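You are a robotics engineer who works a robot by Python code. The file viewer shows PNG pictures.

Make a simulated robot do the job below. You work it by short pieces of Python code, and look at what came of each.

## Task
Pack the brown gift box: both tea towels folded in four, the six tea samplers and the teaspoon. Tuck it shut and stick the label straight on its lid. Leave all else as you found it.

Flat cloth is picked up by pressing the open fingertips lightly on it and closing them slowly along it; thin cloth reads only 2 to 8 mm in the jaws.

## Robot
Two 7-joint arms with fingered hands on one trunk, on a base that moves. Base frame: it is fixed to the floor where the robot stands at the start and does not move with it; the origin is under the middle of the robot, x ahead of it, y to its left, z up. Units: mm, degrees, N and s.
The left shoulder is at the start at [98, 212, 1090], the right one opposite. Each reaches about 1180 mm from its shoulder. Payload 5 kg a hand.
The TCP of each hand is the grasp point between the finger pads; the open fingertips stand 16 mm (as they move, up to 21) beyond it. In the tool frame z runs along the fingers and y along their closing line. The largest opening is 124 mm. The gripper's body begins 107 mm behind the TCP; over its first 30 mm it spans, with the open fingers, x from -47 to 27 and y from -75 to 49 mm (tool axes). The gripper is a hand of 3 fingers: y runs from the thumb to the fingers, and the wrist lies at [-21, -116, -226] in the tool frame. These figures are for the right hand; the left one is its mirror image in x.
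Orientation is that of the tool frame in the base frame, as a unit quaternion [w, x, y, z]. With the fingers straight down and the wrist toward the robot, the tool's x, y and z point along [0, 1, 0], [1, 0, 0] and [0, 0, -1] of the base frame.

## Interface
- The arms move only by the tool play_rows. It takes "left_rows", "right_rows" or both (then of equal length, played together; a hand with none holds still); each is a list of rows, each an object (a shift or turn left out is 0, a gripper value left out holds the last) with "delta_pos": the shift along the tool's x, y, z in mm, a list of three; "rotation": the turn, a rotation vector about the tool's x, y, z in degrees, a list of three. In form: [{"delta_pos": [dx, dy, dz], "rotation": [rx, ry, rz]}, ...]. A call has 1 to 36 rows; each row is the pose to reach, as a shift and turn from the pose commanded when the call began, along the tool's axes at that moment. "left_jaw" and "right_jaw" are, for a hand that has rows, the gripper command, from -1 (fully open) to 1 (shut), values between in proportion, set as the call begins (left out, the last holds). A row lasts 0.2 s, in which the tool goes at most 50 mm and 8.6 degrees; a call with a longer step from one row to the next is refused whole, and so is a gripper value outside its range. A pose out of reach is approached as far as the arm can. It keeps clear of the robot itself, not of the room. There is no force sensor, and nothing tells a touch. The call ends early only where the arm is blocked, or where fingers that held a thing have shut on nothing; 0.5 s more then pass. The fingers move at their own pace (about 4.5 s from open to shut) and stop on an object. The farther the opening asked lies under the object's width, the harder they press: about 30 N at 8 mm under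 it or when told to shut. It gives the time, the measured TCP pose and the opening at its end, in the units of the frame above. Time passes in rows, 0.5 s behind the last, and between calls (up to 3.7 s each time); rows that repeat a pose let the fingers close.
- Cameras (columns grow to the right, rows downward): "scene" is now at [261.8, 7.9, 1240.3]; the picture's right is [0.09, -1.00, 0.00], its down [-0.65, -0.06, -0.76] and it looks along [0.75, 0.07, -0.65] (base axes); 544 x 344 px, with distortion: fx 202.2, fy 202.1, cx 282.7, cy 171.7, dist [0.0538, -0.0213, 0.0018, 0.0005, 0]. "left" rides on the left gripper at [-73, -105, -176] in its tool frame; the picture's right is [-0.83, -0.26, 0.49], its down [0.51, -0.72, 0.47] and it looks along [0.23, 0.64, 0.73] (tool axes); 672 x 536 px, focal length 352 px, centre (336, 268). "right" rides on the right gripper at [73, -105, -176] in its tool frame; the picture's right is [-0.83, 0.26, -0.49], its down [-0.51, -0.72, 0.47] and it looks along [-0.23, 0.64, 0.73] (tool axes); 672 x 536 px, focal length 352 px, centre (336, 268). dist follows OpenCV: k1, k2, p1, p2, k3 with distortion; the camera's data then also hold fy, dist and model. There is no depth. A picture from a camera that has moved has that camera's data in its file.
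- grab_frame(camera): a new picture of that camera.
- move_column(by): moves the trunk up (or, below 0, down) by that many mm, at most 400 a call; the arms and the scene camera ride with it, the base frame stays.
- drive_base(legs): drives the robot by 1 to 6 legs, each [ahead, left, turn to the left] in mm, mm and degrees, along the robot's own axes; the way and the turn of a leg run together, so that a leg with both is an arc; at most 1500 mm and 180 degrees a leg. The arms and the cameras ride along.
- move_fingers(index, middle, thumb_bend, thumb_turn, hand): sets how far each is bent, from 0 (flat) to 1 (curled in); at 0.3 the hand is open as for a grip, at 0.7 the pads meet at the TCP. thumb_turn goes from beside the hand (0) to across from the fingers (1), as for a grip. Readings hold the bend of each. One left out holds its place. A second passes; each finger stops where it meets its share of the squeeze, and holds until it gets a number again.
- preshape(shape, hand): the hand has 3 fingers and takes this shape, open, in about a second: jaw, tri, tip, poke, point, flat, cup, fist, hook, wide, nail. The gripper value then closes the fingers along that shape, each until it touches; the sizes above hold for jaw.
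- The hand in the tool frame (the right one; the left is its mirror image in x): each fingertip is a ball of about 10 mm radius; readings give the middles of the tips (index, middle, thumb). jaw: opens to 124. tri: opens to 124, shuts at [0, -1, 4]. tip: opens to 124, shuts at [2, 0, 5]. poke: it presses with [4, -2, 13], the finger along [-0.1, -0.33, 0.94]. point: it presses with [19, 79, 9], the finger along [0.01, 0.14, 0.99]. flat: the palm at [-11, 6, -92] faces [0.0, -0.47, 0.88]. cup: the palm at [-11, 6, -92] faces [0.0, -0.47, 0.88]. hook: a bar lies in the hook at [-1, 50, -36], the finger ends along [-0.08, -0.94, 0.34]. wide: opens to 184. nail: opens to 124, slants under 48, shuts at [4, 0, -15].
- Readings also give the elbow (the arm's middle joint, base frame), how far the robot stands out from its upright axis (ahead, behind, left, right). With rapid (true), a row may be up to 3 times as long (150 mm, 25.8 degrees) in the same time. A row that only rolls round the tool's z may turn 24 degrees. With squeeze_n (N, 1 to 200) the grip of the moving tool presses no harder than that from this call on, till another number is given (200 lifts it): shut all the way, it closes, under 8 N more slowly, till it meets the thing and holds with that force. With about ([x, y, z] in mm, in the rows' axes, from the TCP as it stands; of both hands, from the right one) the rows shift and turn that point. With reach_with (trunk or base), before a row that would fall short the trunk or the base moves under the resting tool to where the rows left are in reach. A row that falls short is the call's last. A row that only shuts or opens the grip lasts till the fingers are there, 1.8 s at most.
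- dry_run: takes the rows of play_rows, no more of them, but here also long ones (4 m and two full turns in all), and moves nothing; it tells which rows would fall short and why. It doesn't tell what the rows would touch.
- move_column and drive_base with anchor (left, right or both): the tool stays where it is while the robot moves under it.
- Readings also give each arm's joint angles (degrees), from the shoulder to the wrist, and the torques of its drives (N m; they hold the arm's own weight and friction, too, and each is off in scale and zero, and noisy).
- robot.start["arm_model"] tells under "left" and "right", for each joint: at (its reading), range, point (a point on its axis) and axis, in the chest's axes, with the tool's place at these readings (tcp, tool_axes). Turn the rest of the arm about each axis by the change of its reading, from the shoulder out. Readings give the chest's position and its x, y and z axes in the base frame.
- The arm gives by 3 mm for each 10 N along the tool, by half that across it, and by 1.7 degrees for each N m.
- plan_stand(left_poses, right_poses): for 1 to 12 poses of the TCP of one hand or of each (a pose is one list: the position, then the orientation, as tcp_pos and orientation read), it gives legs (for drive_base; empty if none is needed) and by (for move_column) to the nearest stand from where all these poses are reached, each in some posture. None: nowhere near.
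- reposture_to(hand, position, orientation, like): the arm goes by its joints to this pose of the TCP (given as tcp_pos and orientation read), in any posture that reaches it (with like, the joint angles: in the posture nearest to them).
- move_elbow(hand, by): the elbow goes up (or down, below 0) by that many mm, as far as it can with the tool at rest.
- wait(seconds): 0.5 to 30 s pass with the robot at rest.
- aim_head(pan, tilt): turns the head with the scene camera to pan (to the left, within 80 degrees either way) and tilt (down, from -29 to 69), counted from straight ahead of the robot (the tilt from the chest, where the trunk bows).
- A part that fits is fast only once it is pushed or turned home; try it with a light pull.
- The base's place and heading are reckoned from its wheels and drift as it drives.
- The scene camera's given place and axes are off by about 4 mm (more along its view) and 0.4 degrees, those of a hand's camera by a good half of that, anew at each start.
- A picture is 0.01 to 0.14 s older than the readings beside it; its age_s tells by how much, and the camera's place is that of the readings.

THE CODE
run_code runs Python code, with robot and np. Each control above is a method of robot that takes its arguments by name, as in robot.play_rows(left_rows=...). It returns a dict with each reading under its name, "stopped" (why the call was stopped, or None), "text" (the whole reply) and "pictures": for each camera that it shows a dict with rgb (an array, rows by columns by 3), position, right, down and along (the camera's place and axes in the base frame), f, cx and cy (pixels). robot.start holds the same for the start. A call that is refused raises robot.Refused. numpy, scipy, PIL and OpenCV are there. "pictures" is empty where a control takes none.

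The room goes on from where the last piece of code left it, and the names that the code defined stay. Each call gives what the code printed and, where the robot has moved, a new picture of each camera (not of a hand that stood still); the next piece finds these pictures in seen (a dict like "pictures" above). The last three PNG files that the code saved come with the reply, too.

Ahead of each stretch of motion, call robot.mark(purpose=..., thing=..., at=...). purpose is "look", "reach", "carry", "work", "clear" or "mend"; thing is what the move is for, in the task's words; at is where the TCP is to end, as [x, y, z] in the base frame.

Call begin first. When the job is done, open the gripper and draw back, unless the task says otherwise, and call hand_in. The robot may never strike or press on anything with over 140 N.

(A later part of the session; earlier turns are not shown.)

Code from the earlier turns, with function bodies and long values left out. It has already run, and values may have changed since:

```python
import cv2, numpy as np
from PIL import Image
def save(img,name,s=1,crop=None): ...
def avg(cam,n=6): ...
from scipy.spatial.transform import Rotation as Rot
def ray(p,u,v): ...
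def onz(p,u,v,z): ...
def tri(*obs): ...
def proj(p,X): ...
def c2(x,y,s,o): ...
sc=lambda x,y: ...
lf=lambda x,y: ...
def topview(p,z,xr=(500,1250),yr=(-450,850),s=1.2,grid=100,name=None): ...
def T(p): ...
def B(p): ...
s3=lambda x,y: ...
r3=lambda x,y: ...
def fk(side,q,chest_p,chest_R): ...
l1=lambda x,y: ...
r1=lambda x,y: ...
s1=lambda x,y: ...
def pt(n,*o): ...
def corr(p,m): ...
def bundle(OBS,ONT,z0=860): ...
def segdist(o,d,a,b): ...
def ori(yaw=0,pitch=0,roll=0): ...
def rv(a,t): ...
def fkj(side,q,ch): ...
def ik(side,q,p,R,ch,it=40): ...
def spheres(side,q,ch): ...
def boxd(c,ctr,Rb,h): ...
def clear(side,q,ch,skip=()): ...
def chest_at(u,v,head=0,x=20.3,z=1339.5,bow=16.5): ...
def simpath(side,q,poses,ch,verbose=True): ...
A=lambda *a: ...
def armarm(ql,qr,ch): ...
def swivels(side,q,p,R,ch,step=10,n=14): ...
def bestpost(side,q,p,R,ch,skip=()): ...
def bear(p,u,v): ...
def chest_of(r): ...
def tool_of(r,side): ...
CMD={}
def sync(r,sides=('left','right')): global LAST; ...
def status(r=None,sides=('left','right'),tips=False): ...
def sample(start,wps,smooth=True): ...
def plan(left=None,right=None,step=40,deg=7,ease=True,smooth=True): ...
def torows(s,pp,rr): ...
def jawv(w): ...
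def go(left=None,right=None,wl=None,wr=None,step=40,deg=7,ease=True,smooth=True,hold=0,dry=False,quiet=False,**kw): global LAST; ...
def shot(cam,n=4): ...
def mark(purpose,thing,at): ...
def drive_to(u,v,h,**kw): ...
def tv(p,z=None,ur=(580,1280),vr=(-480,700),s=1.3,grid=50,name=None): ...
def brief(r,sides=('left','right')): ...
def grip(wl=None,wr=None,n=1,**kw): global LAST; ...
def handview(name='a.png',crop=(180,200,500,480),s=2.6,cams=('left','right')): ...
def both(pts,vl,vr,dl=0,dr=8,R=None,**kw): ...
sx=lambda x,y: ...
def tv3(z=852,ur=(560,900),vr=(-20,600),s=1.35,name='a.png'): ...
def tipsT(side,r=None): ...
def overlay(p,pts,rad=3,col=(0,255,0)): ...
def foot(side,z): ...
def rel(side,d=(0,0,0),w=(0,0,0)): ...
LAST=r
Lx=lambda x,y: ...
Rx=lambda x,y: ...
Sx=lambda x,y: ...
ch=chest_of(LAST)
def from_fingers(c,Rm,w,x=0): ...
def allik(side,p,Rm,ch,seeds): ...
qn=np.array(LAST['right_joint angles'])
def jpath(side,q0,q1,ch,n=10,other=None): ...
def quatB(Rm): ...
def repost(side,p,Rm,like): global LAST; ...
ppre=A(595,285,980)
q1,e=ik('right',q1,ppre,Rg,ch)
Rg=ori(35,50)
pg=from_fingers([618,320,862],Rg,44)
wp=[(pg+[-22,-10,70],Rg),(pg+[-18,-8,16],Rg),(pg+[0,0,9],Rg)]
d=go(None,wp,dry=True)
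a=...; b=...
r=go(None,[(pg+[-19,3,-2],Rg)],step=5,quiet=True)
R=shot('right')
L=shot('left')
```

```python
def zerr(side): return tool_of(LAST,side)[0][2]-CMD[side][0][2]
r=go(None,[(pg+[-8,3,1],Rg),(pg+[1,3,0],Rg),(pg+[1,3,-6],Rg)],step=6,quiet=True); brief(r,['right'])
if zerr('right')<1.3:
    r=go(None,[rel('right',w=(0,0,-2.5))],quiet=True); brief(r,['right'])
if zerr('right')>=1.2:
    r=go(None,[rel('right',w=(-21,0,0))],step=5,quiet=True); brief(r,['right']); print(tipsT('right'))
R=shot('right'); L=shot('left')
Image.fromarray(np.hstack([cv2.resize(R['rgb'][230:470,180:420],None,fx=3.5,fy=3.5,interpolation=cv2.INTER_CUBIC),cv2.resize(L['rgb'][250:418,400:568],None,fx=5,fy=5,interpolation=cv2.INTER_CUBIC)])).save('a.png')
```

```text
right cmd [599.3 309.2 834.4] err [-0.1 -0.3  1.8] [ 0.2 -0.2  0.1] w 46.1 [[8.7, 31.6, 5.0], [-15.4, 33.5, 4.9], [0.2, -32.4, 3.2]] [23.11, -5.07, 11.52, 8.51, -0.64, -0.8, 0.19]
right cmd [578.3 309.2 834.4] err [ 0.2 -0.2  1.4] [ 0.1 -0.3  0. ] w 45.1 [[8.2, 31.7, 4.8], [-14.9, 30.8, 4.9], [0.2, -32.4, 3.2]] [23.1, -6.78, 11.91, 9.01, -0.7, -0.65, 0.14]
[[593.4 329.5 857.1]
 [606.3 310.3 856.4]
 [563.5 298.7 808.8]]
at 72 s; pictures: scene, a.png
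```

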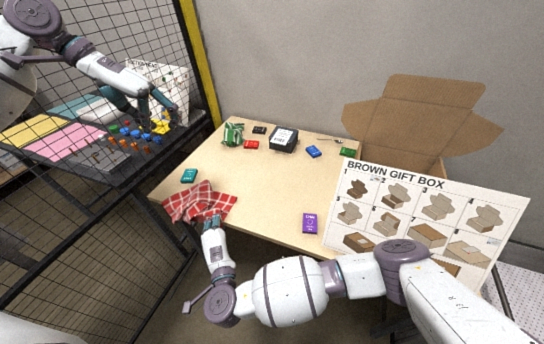

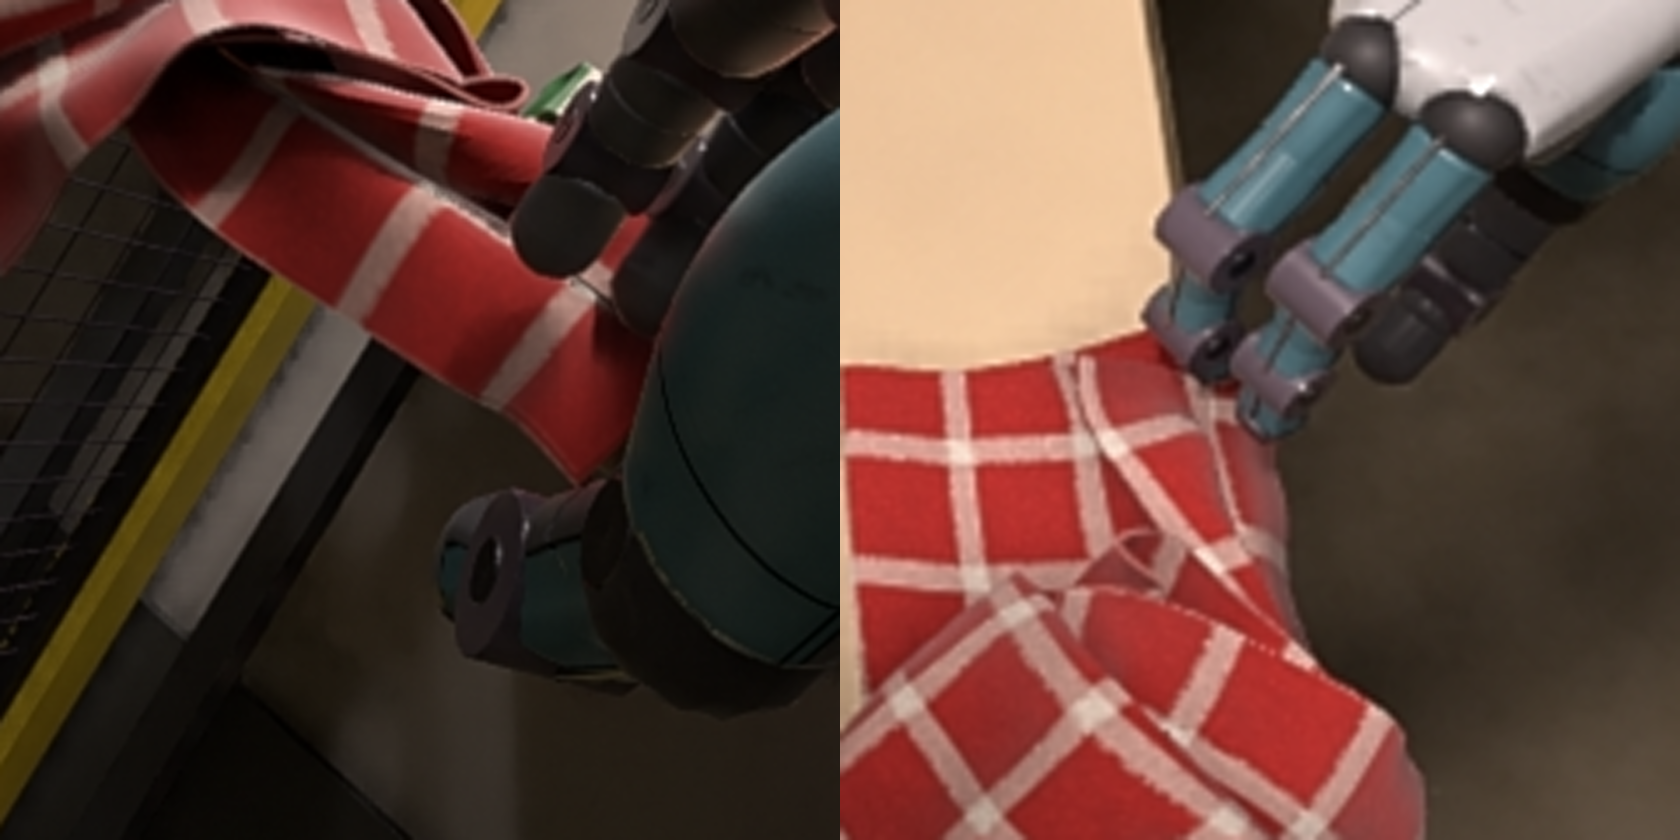

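```python
mark('mend','red tea towel',[640,325,875])
wp=[(A(572,309,860),ori(35,50)),(A(590,312,920),ori(33,38)),(A(632,320,935),ori(25,12))]
simpath('right',LAST['right_joint angles'],wp,ch)
r=go(None,wp,step=25)
R=shot('right'); L=shot('left'); S=shot('scene')
save(R['rgb'],'a.png',3.5,(60,200,420,536)); save(L['rgb'],'b.png',5,(370,250,600,480))
```

```text
right [572. 309. 860.] err 0 q [  65.    7. -111.  107.  -46.  -85.   98.] elb [ 578. -238. 1004.] {'sign': (34, 'elbow'), 'table': (72, 'elbow'), 'bfront': (218, 'elbow')}
right [590. 312. 920.] err 0 q [  69.    7. -102.  114.  -26.  -87.   87.] elb [ 602. -230. 1033.] {'sign': (27, 'elbow'), 'table': (98, 'elbow'), 'bfront': (199, 'elbow')}
right [632. 320. 935.] err 0 q [ 71.   2. -86. 108.   7. -94.  77.] elb [ 613. -187. 1054.] {'sign': (29, 'elbow'), 'table': (119, 'elbow'), 'bfront': (194, 'elbow')}
t 74.2 stopped None base [163.0, -26.0, 20.4] chest [ 179.   -56.7 1339.4]
right tcp [631.6 319.5 935.1] err [-0.4 -0.5  0.1] [ 0.1 -0.  -0. ] w 44.2 elb [ 611.9 -187.6 1053. ] q [ 70.   2. -86. 108.   7. -94.  77.] {'sign': (29, 'elbow'), 'bfront': (194, 'elbow'), 'bleft': (204, 'elbow')}
at 74 s; pictures: scene, right, a.png, b.png
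```

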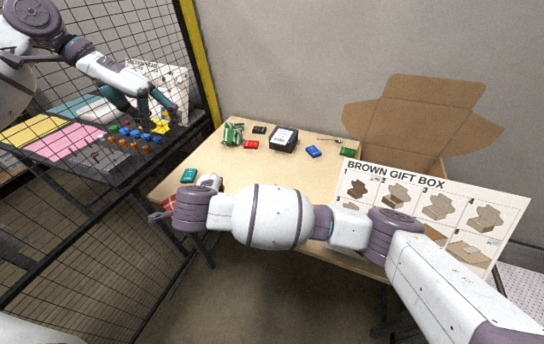

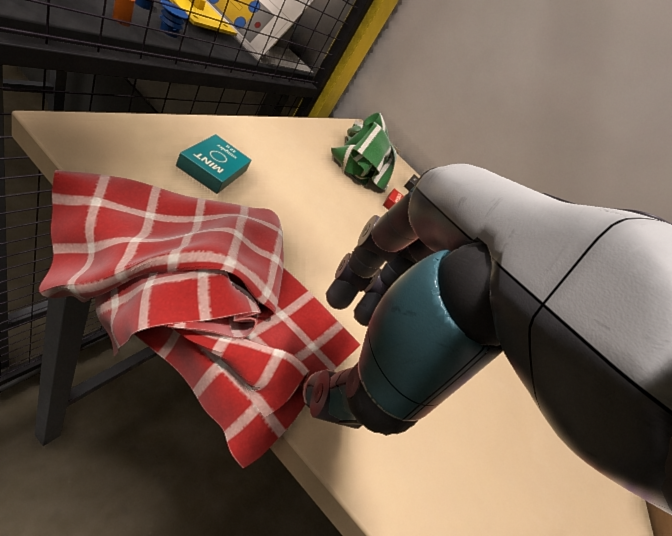

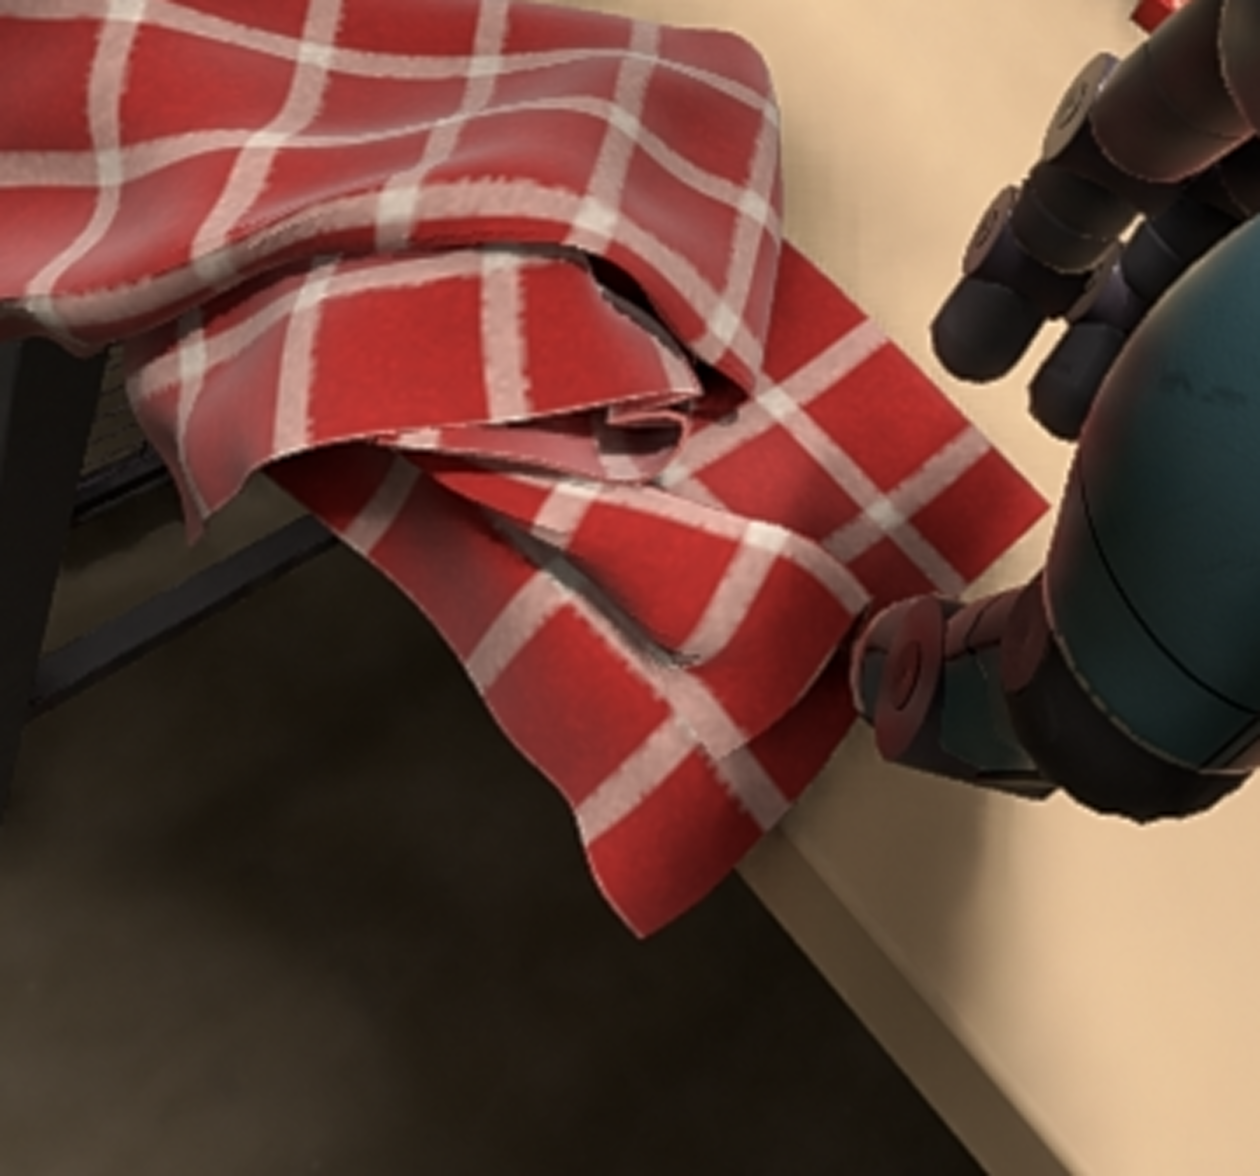

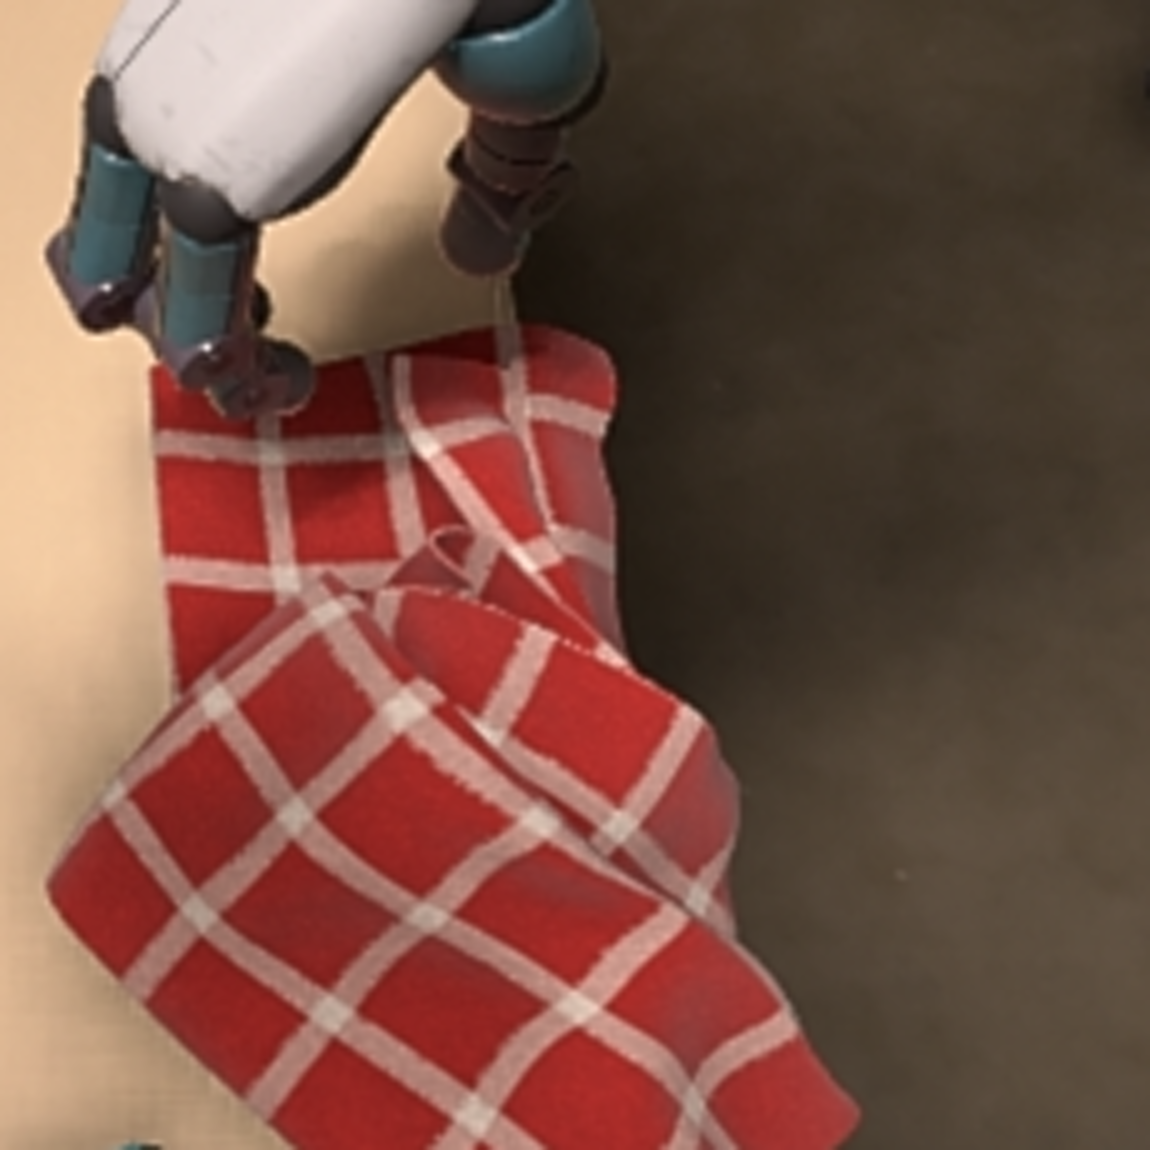

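```python
Rx=lambda x,y:(R,*c2(x,y,3.5,(60,200))); Lx=lambda x,y:(L,*c2(x,y,5,(370,250)))
pt('ridge end',Rx(866,605),Lx(402,355)); pt('ridge x1',Rx(765,537),Lx(427,443)); pt('ridge x2',Rx(578,490),Lx(533,560))
pt('crease corner',Rx(1049,509),Lx(150,367))
pt('NR tip',Rx(641,939),Lx(608,362)); pt('NR stripe',Rx(585,825),Lx(610,420)); pt('stripe end',Rx(780,818),Lx(507,326))
pt('NL',Rx(190,545),Lx(740,795)); pt('NL s1',Rx(290,455),Lx(690,710))
print(T(onz(*Rx(722,757),854)))
```

```text
ridge end [628.1 319.3 893.8] [1.5, 1.5]
ridge x1 [626.5 342.8 886.5] [1.8, 1.8]
ridge x2 [606.6 374.6 877.8] [3.0, 3.0]
crease corner [709.  301.5 873.5] [0.9, 0.9]
NR tip [582.6 304.4 831.9] [3.4, 3.4]
NR stripe [583.9 327.  842.5] [2.6, 2.6]
stripe end [603.8 301.9 862.3] [2.0, 2.0]
NL [573.9 425.1 811.3] [2.3, 2.3]
NL s1 [577.1 413.2 862.6] [2.0, 2.0]
[609.5 316.  854. ]
at 74 s; pictures: none, as the robot has not moved
```

```python
Rg=ori(40,78); M=A(589,318,855); pg=M-Rg@A(0,0,4.5); hd=A(np.cos(np.radians(40)),np.sin(np.radians(40)),0)
wp=[(pg-40*hd+[0,0,60],ori(36,48)),(pg-42*hd+[0,0,-17],Rg),(pg+[0,0,-18],Rg)]
simpath('right',LAST['right_joint angles'],wp,ch)
d=go(None,wp,dry=True,step=25)
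for t in ([8.5,35,4.5],[-16,35,4.5],[0,-35,3.5]): print(pg+[0,0,-18]+Rg@np.array(t))
```

```text
right [555.  289.5 915.9] err 0 q [  67.    9. -109.  117.  -41.  -88.   92.] elb [ 593. -252. 1020.] {'sign': (29, 'elbow'), 'table': (86, 'elbow'), 'bfront': (205, 'elbow')}
right [553.5 288.2 838.9] err 0 q [  61.    6. -121.   92.  -79.  -91.  116.] elb [ 553. -236.  980.] {'sign': (43, 'elbow'), 'table': (46, 'fore'), 'bfront': (242, 'elbow')}
right [585.6 315.2 837.9] err 0 q [  62.    4. -119.   87.  -77.  -89.  119.] elb [ 558. -218.  987.] {'table': (36, 'fore'), 'sign': (42, 'elbow'), 'bfront': (237, 'elbow')}
13 rows: every row is in reach
[589.1 329.2 871.2]
[604.9 310.4 871.2]
[582.7 312.7 803. ]
at 74 s; pictures: scene
```

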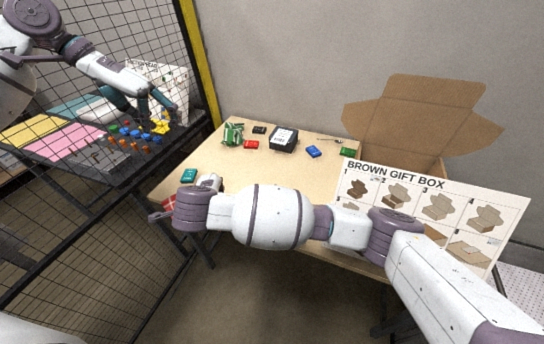

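```python
mark('mend','red tea towel',pg)
wp[-1]=(pg+[8,0,-19],Rg)
r=go(None,wp,wr=50,step=25); print(tipsT('right'))
R=shot('right'); L=shot('left')
Image.fromarray(np.hstack([cv2.resize(R['rgb'][230:470,180:420],None,fx=3.5,fy=3.5,interpolation=cv2.INTER_CUBIC),cv2.resize(L['rgb'][250:418,400:568],None,fx=5,fy=5,interpolation=cv2.INTER_CUBIC)])).save('a.png')
```

```text
t 77.3 stopped None base [163.0, -26.0, 20.4] chest [ 178.5  -56.9 1339.9]
right tcp [593.3 315.3 836.7] err [-0.4  0.1 -0.2] [ 0.1  0.1 -0.1] w 49.8 elb [ 538.8 -235.1  967.9] q [  58.    6. -114.   86.  -82.  -84.  119.] {'sign': (49, 'elbow'), 'bfront': (256, 'elbow'), 'bleft': (277, 'elbow')}
[[596.4 328.3 868.4]
 [612.7 311.7 870.1]
 [590.  311.8 801. ]]
at 77 s; pictures: scene, right, a.png
```

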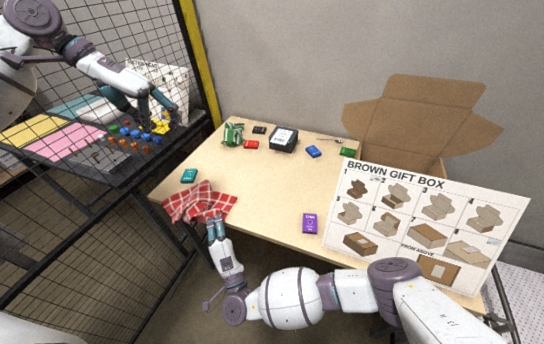

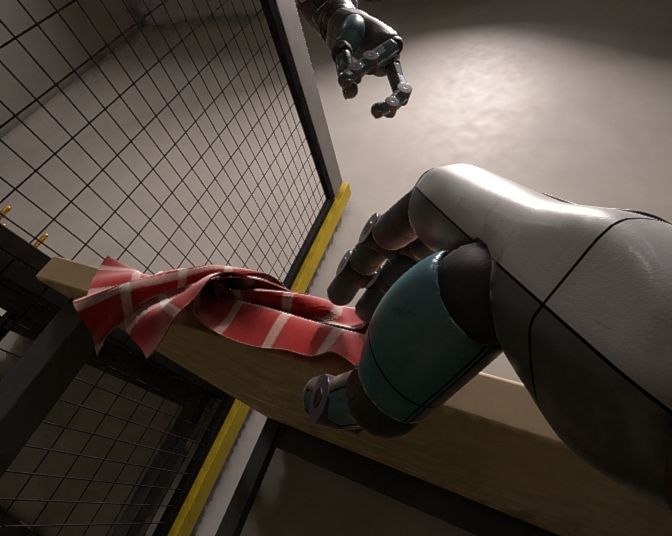

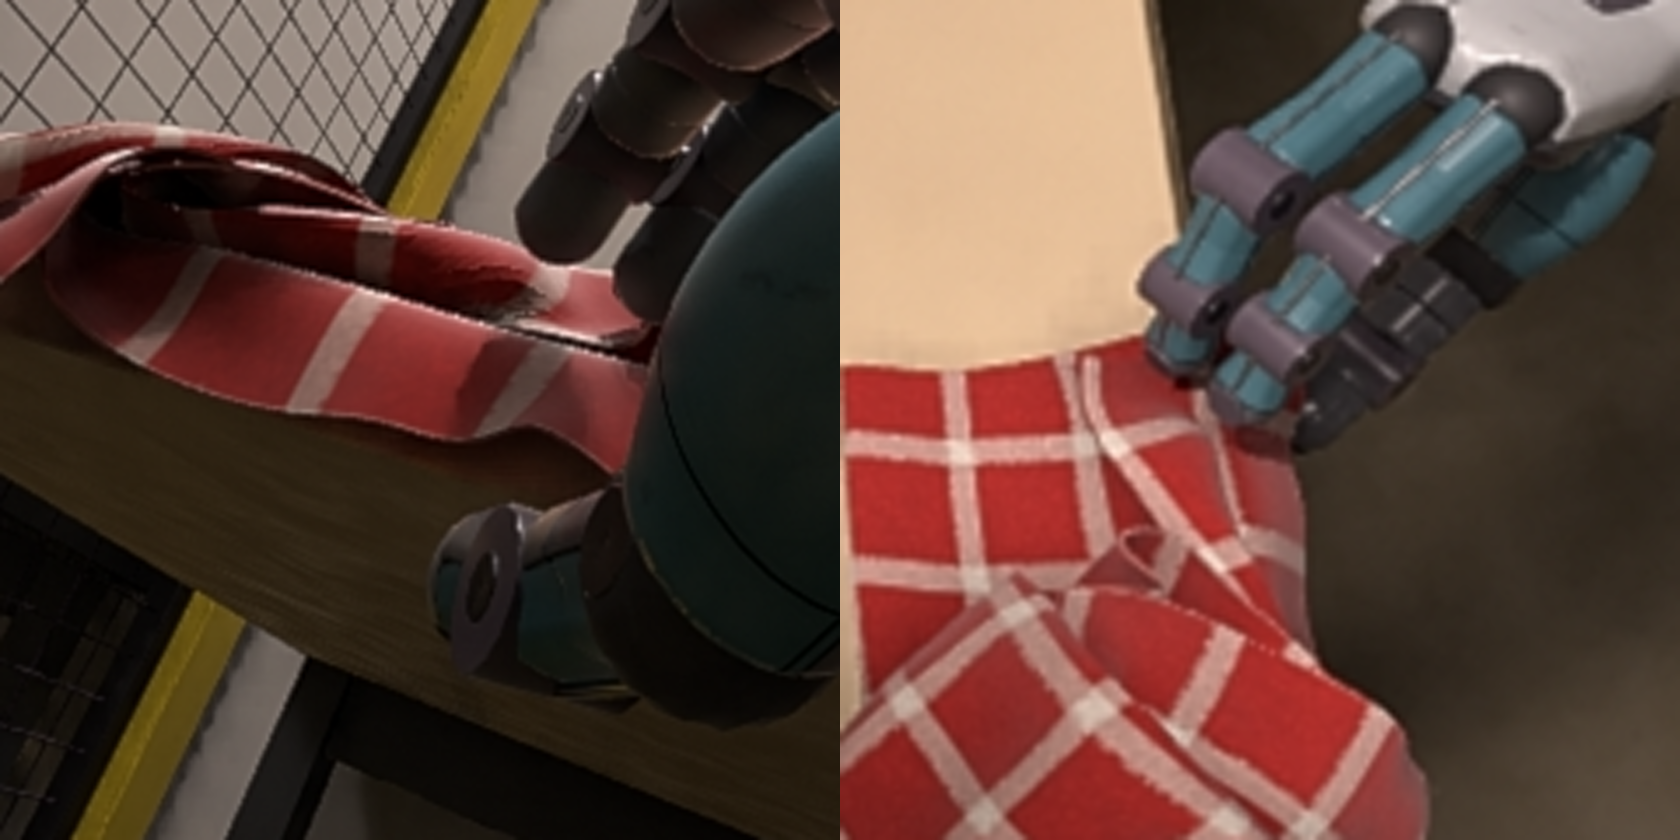

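```python
r=go(None,[(pg+[8,0,-8],Rg),(pg+[3,0,-3],Rg)],wr=0,step=3,ease=False,hold=4,quiet=True); brief(r,['right']); print(tipsT('right'))
R=shot('right'); L=shot('left')
Image.fromarray(np.hstack([cv2.resize(R['rgb'][230:470,180:420],None,fx=3.5,fy=3.5,interpolation=cv2.INTER_CUBIC),cv2.resize(L['rgb'][250:418,400:568],None,fx=5,fy=5,interpolation=cv2.INTER_CUBIC)])).save('a.png')
```

```text
right cmd [588.6 315.2 852.9] err [ 0.6 -0.3  0.2] [ 0.1  0.1 -0.3] w 0.0 [[10.1, 7.5, 5.7], [-15.1, 3.1, 4.6], [0.2, -11.1, 4.4]] [24.25, -8.48, 12.26, 9.56, -1.2, -1.29, 0.2]
[[588.2 327.2 859.3]
 [602.8 306.5 855.1]
 [590.6 316.3 841.3]]
at 81 s; pictures: scene, right, a.png
```

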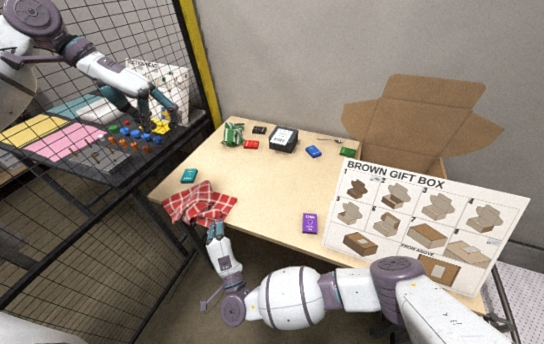

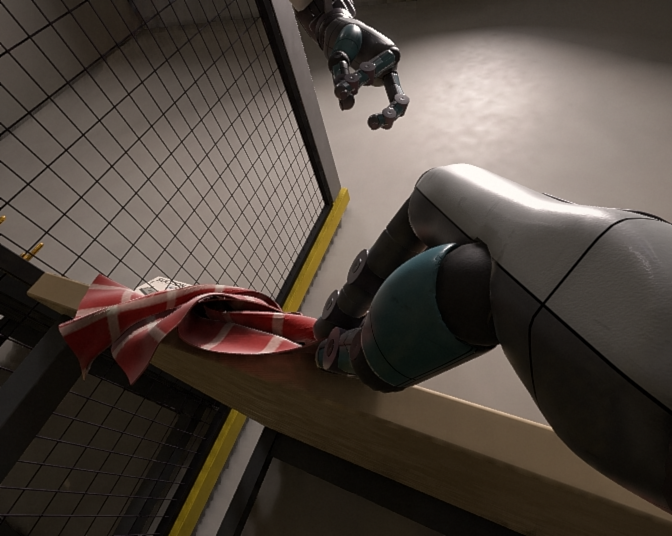

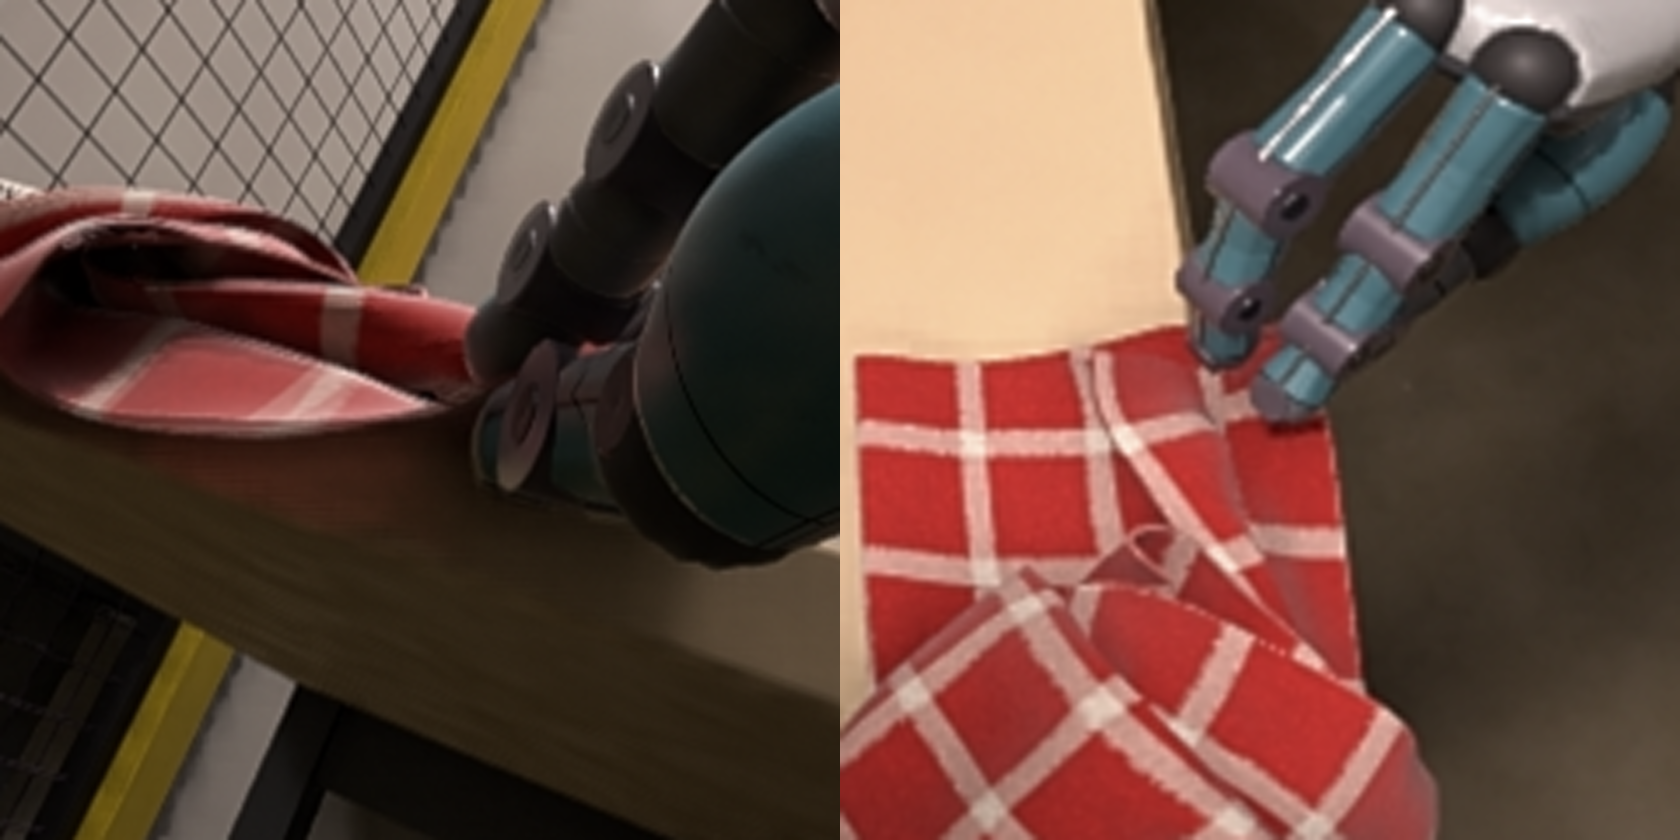

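```python
wp=[(A(588,313,905),ori(40,75)),(A(690,290,1120),ori(40,62)),(A(745,260,1430),ori(40,55))]
simpath('right',LAST['right_joint angles'],wp,ch)
d=go(None,wp,dry=True,step=30)
print(armarm(LAST['left_joint angles'],simpath('right',LAST['right_joint angles'],wp[:2]+[(A(710,280,1230),ori(40,60))],ch,False),ch))
if 'every row' in d['text']:
    mark('mend','red tea towel',wp[-1][0])
    r=go(None,wp,step=30)
    R=shot('right'); L=shot('left'); S=shot('scene'); save(S['rgb'],'a.png',5,(150,0,390,230))
```

```text
right [588. 313. 905.] err 0 q [  62.    9. -111.   99.  -76.  -81.  109.] elb [ 562. -257.  987.] {'sign': (39, 'elbow'), 'table': (51, 'fore'), 'bfront': (233, 'elbow')}
right [ 690.  290. 1120.] err 0 q [ 79.  17. -94. 122. -37. -73.  89.] elb [ 655. -308. 1116.] {'sign': (24, 'elbow'), 'bfront': (180, 'elbow'), 'table': (181, 'elbow')}
right [ 745.  260. 1430.] err 0 q [105.  20. -71. 124.  12. -74.  74.] elb [ 707. -318. 1337.] {'sign': (146, 'elbow'), 'lid': (294, 'elbow'), 'bfront': (316, 'elbow')}
22 rows: every row is in reach
(129, 'knuckle', 'knuckle')
t 85.9 stopped None base [163.0, -26.1, 20.4] chest [ 179.2  -56.6 1338.7]
right tcp [ 744.5  260.3 1429.9] err [-0.5  0.3 -0.1] [0.2 0.  0.1] w 0.0 elb [ 707.2 -321.6 1345.3] q [107.  20. -72. 124.  12. -74.  75.] {'sign': (154, 'elbow'), 'lid': (296, 'elbow'), 'flaps': (324, 'elbow')}
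at 88 s; pictures: scene, right, a.png
```

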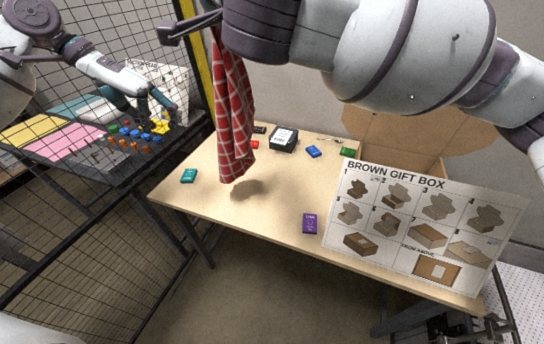

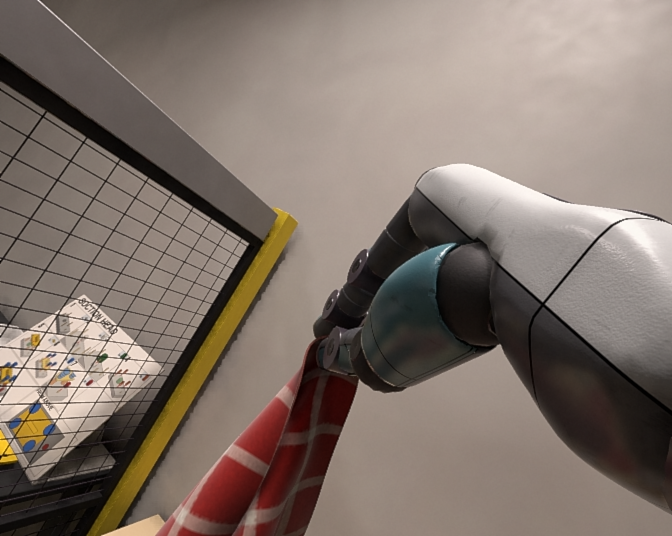

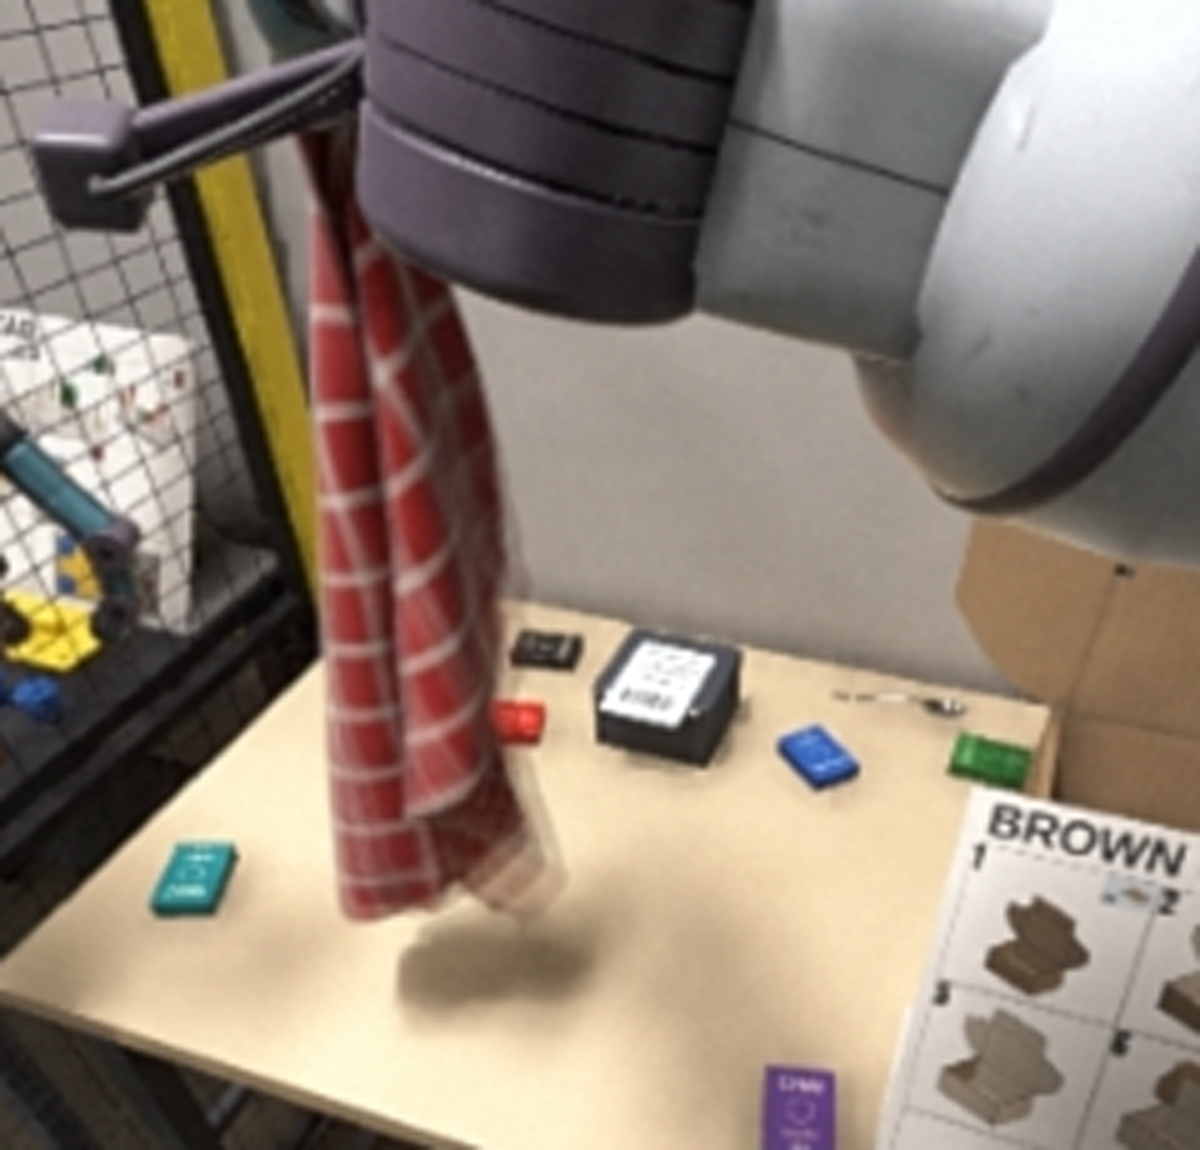

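```python
L=shot('left',1); S=shot('scene',1); L_=shot('left',1)
print(np.abs(L['rgb'].astype(int)-L_['rgb']).mean())
save(S['rgb'],'a.png',6,(170,40,310,220)); save(L['rgb'],'b.png',2.2)
```

```text
5.932983890073443
at 92 s; pictures: a.png, b.png
```

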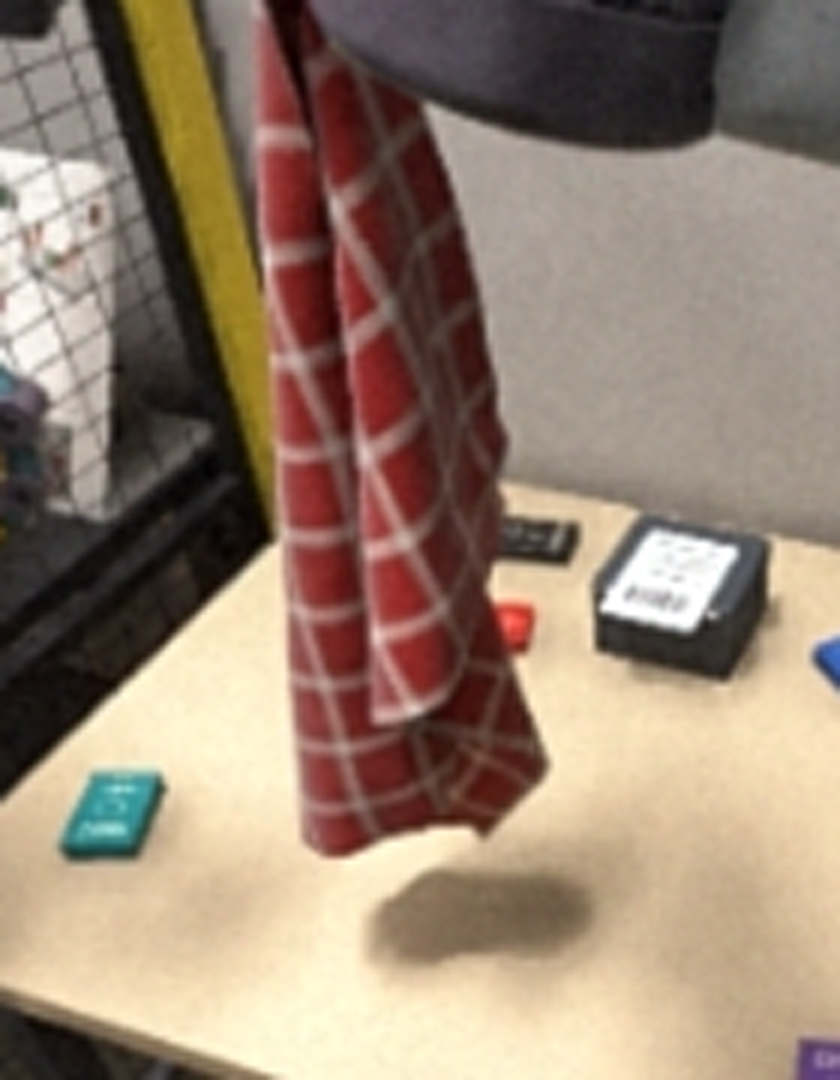

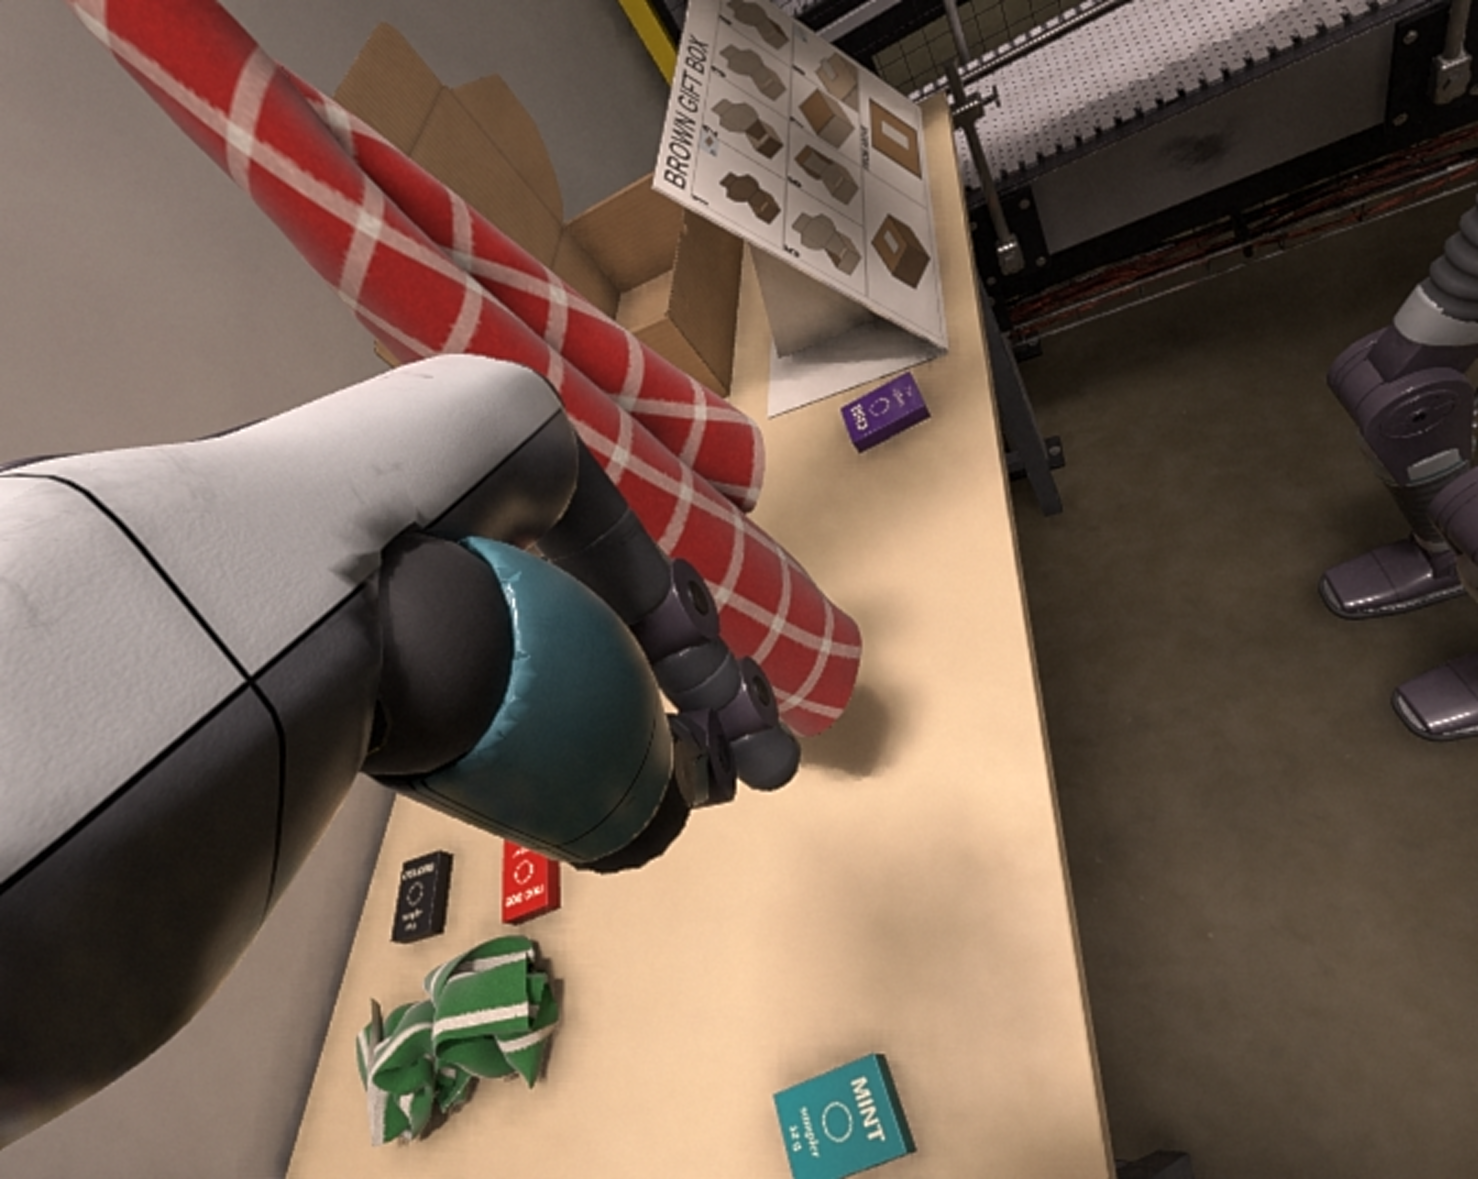

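```python
def shake(side,head,tilt=0,roll=0):
    h=np.radians(head); t=np.radians(tilt)
    z=A(np.cos(h)*np.cos(t),np.sin(h)*np.cos(t),-np.sin(t)); y=A(-np.sin(h),np.cos(h),0)*(1 if side=='left' else -1)
    return np.stack([np.cross(y,z),y,z],1)@Rot.from_euler('z',roll,degrees=True).as_matrix()
ch=chest_of(LAST)
for yaw,pit in [(130,30),(150,15),(140,0)]:
    simpath('right',LAST['right_joint angles'],[(A(740,200,1400),ori(yaw,pit))],ch)
for hd_,tl in [(-60,25),(-80,30),(-40,25)]:
    simpath('left',LAST['left_joint angles'],[(A(690,400,1030),shake('left',hd_,tl))],ch)
    print(np.degrees(Rot.from_matrix(shake('left',hd_,tl)@CMD['left'][1].T).magnitude()))
```

```text
right [ 740.  200. 1400.] err 0 q [106.  17. -62.  78. 139. -78. -54.] elb [ 709. -301. 1341.] {'sign': (149, 'elbow'), 'lid': (240, 'fore'), 'flaps': (300, 'fore')}
right [ 740.  200. 1400.] err 0 q [117.   9. -72.  64. 143. -98. -69.] elb [ 700. -229. 1426.] {'sign': (233, 'elbow'), 'lid': (296, 'fore'), 'wall': (344, 'fore')}
right [ 740.  200. 1400.] err 0 q [122.  10. -77.  71. 134. -93. -60.] elb [ 690. -244. 1470.] {'sign': (278, 'elbow'), 'lid': (350, 'fore'), 'wall': (400, 'fore')}
left [ 690.  400. 1030.] err 14 q [ 136.   95. -146.  119.  163.   -1.  -15.] elb [  86.  627. 1295.] {'fence': (13, 'elbow'), 'table': (188, 'knuckle'), 'disp': (386, 'knuckle')}
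114.34363895197592
left [ 690.  400. 1030.] err 0 q [  9.  81. -11. 107. 144. -28.  -7.] elb [ 117.  625. 1248.] {'fence': (15, 'elbow'), 'table': (186, 'knuckle'), 'disp': (357, 'knuckle')}
96.87847485968136
left [ 690.  400. 1030.] err 0 q [ 127.   93. -144.  128.  153.   30.    0.] elb [ 101.  630. 1305.] {'fence': (10, 'elbow'), 'table': (179, 'knuckle'), 'disp': (398, 'knuckle')}
130.11661612712138
at 92 s; pictures: none, as the robot has not moved
```

```python
Lw=[(A(690,430,1080),shake('left',-80,40)),(A(705,400,1030),shake('left',-85,25))]
Rw=[(A(750,205,1425),ori(120,20)),(A(750,190,1395),ori(140,10))]
simpath('left',LAST['left_joint angles'],Lw,ch); simpath('right',LAST['right_joint angles'],Rw,ch)
d=go(Lw,Rw,dry=True,step=20,deg=5)
if 'every row' in d['text']:
    mark('mend','red tea towel',Lw[-1][0])
    r=go(Lw,Rw,wl=56,step=20,deg=5)
```

```text
left [ 690.  430. 1080.] err 0 q [ 17.  93. -19. 109. 144. -26.  -4.] elb [ 126.  633. 1350.] {'fence': (7, 'elbow'), 'table': (249, 'knuckle'), 'disp': (392, 'knuckle')}
left [ 705.  400. 1030.] err 0 q [ 20.  74. -17. 100. 143. -39.  -7.] elb [ 137.  614. 1195.] {'fence': (26, 'elbow'), 'table': (179, 'knuckle'), 'disp': (338, 'knuckle')}
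right [ 750.  205. 1425.] err 0 q [116.  19. -71.  79. 136. -73. -46.] elb [ 700. -317. 1419.] {'sign': (226, 'elbow'), 'lid': (303, 'fore'), 'flaps': (366, 'elbow')}
right [ 750.  190. 1395.] err 0 q [117.  12. -72.  70. 137. -92. -61.] elb [ 701. -260. 1428.] {'sign': (235, 'elbow'), 'lid': (301, 'fore'), 'wall': (361, 'fore')}
24 rows: every row is in reach
t 101.8 stopped None base [163.0, -26.0, 20.4] chest [ 178.2  -56.8 1340.2]
left tcp [ 705.3  401.4 1029.9] err [ 0.3  1.4 -0.1] [ 0.1 -0.1  0.2] w 55.7 elb [ 137.2  614.9 1198.9] q [ 21.  74. -18. 100. 144. -39.  -8.] {'fence': (25, 'elbow'), 'disp': (338, 'knuckle'), 'sign': (499, 'knuckle')}
right tcp [ 749.6  189.6 1395.3] err [-0.4 -0.4  0.3] [ 0.  -0.  -0.2] w 0.0 elb [ 701.9 -257.  1417.9] q [115.  12. -70.  70. 135. -93. -60.] {'sign': (225, 'elbow'), 'lid': (298, 'fore'), 'flaps': (360, 'fore')}
at 102 s; pictures: scene, right, left
```

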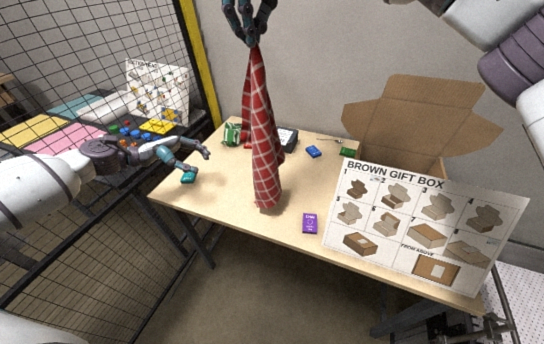

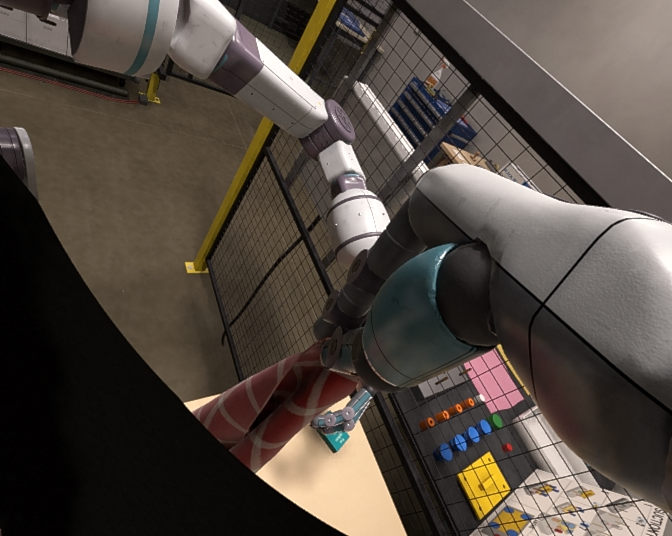

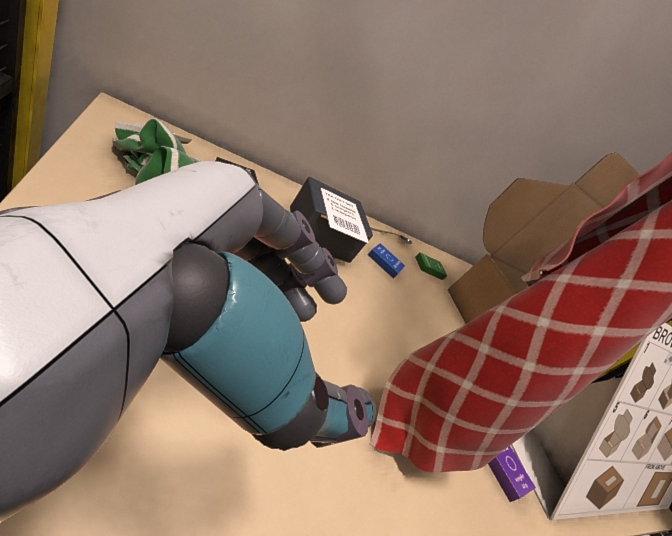

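```python
L=shot('left',2); S=shot('scene',3); R=shot('right',1)
save(S['rgb'],'a.png',7,(210,30,320,225)); save(L['rgb'],'b.png',4,(330,130,672,510))
```

```text
at 103 s; pictures: a.png, b.png
```

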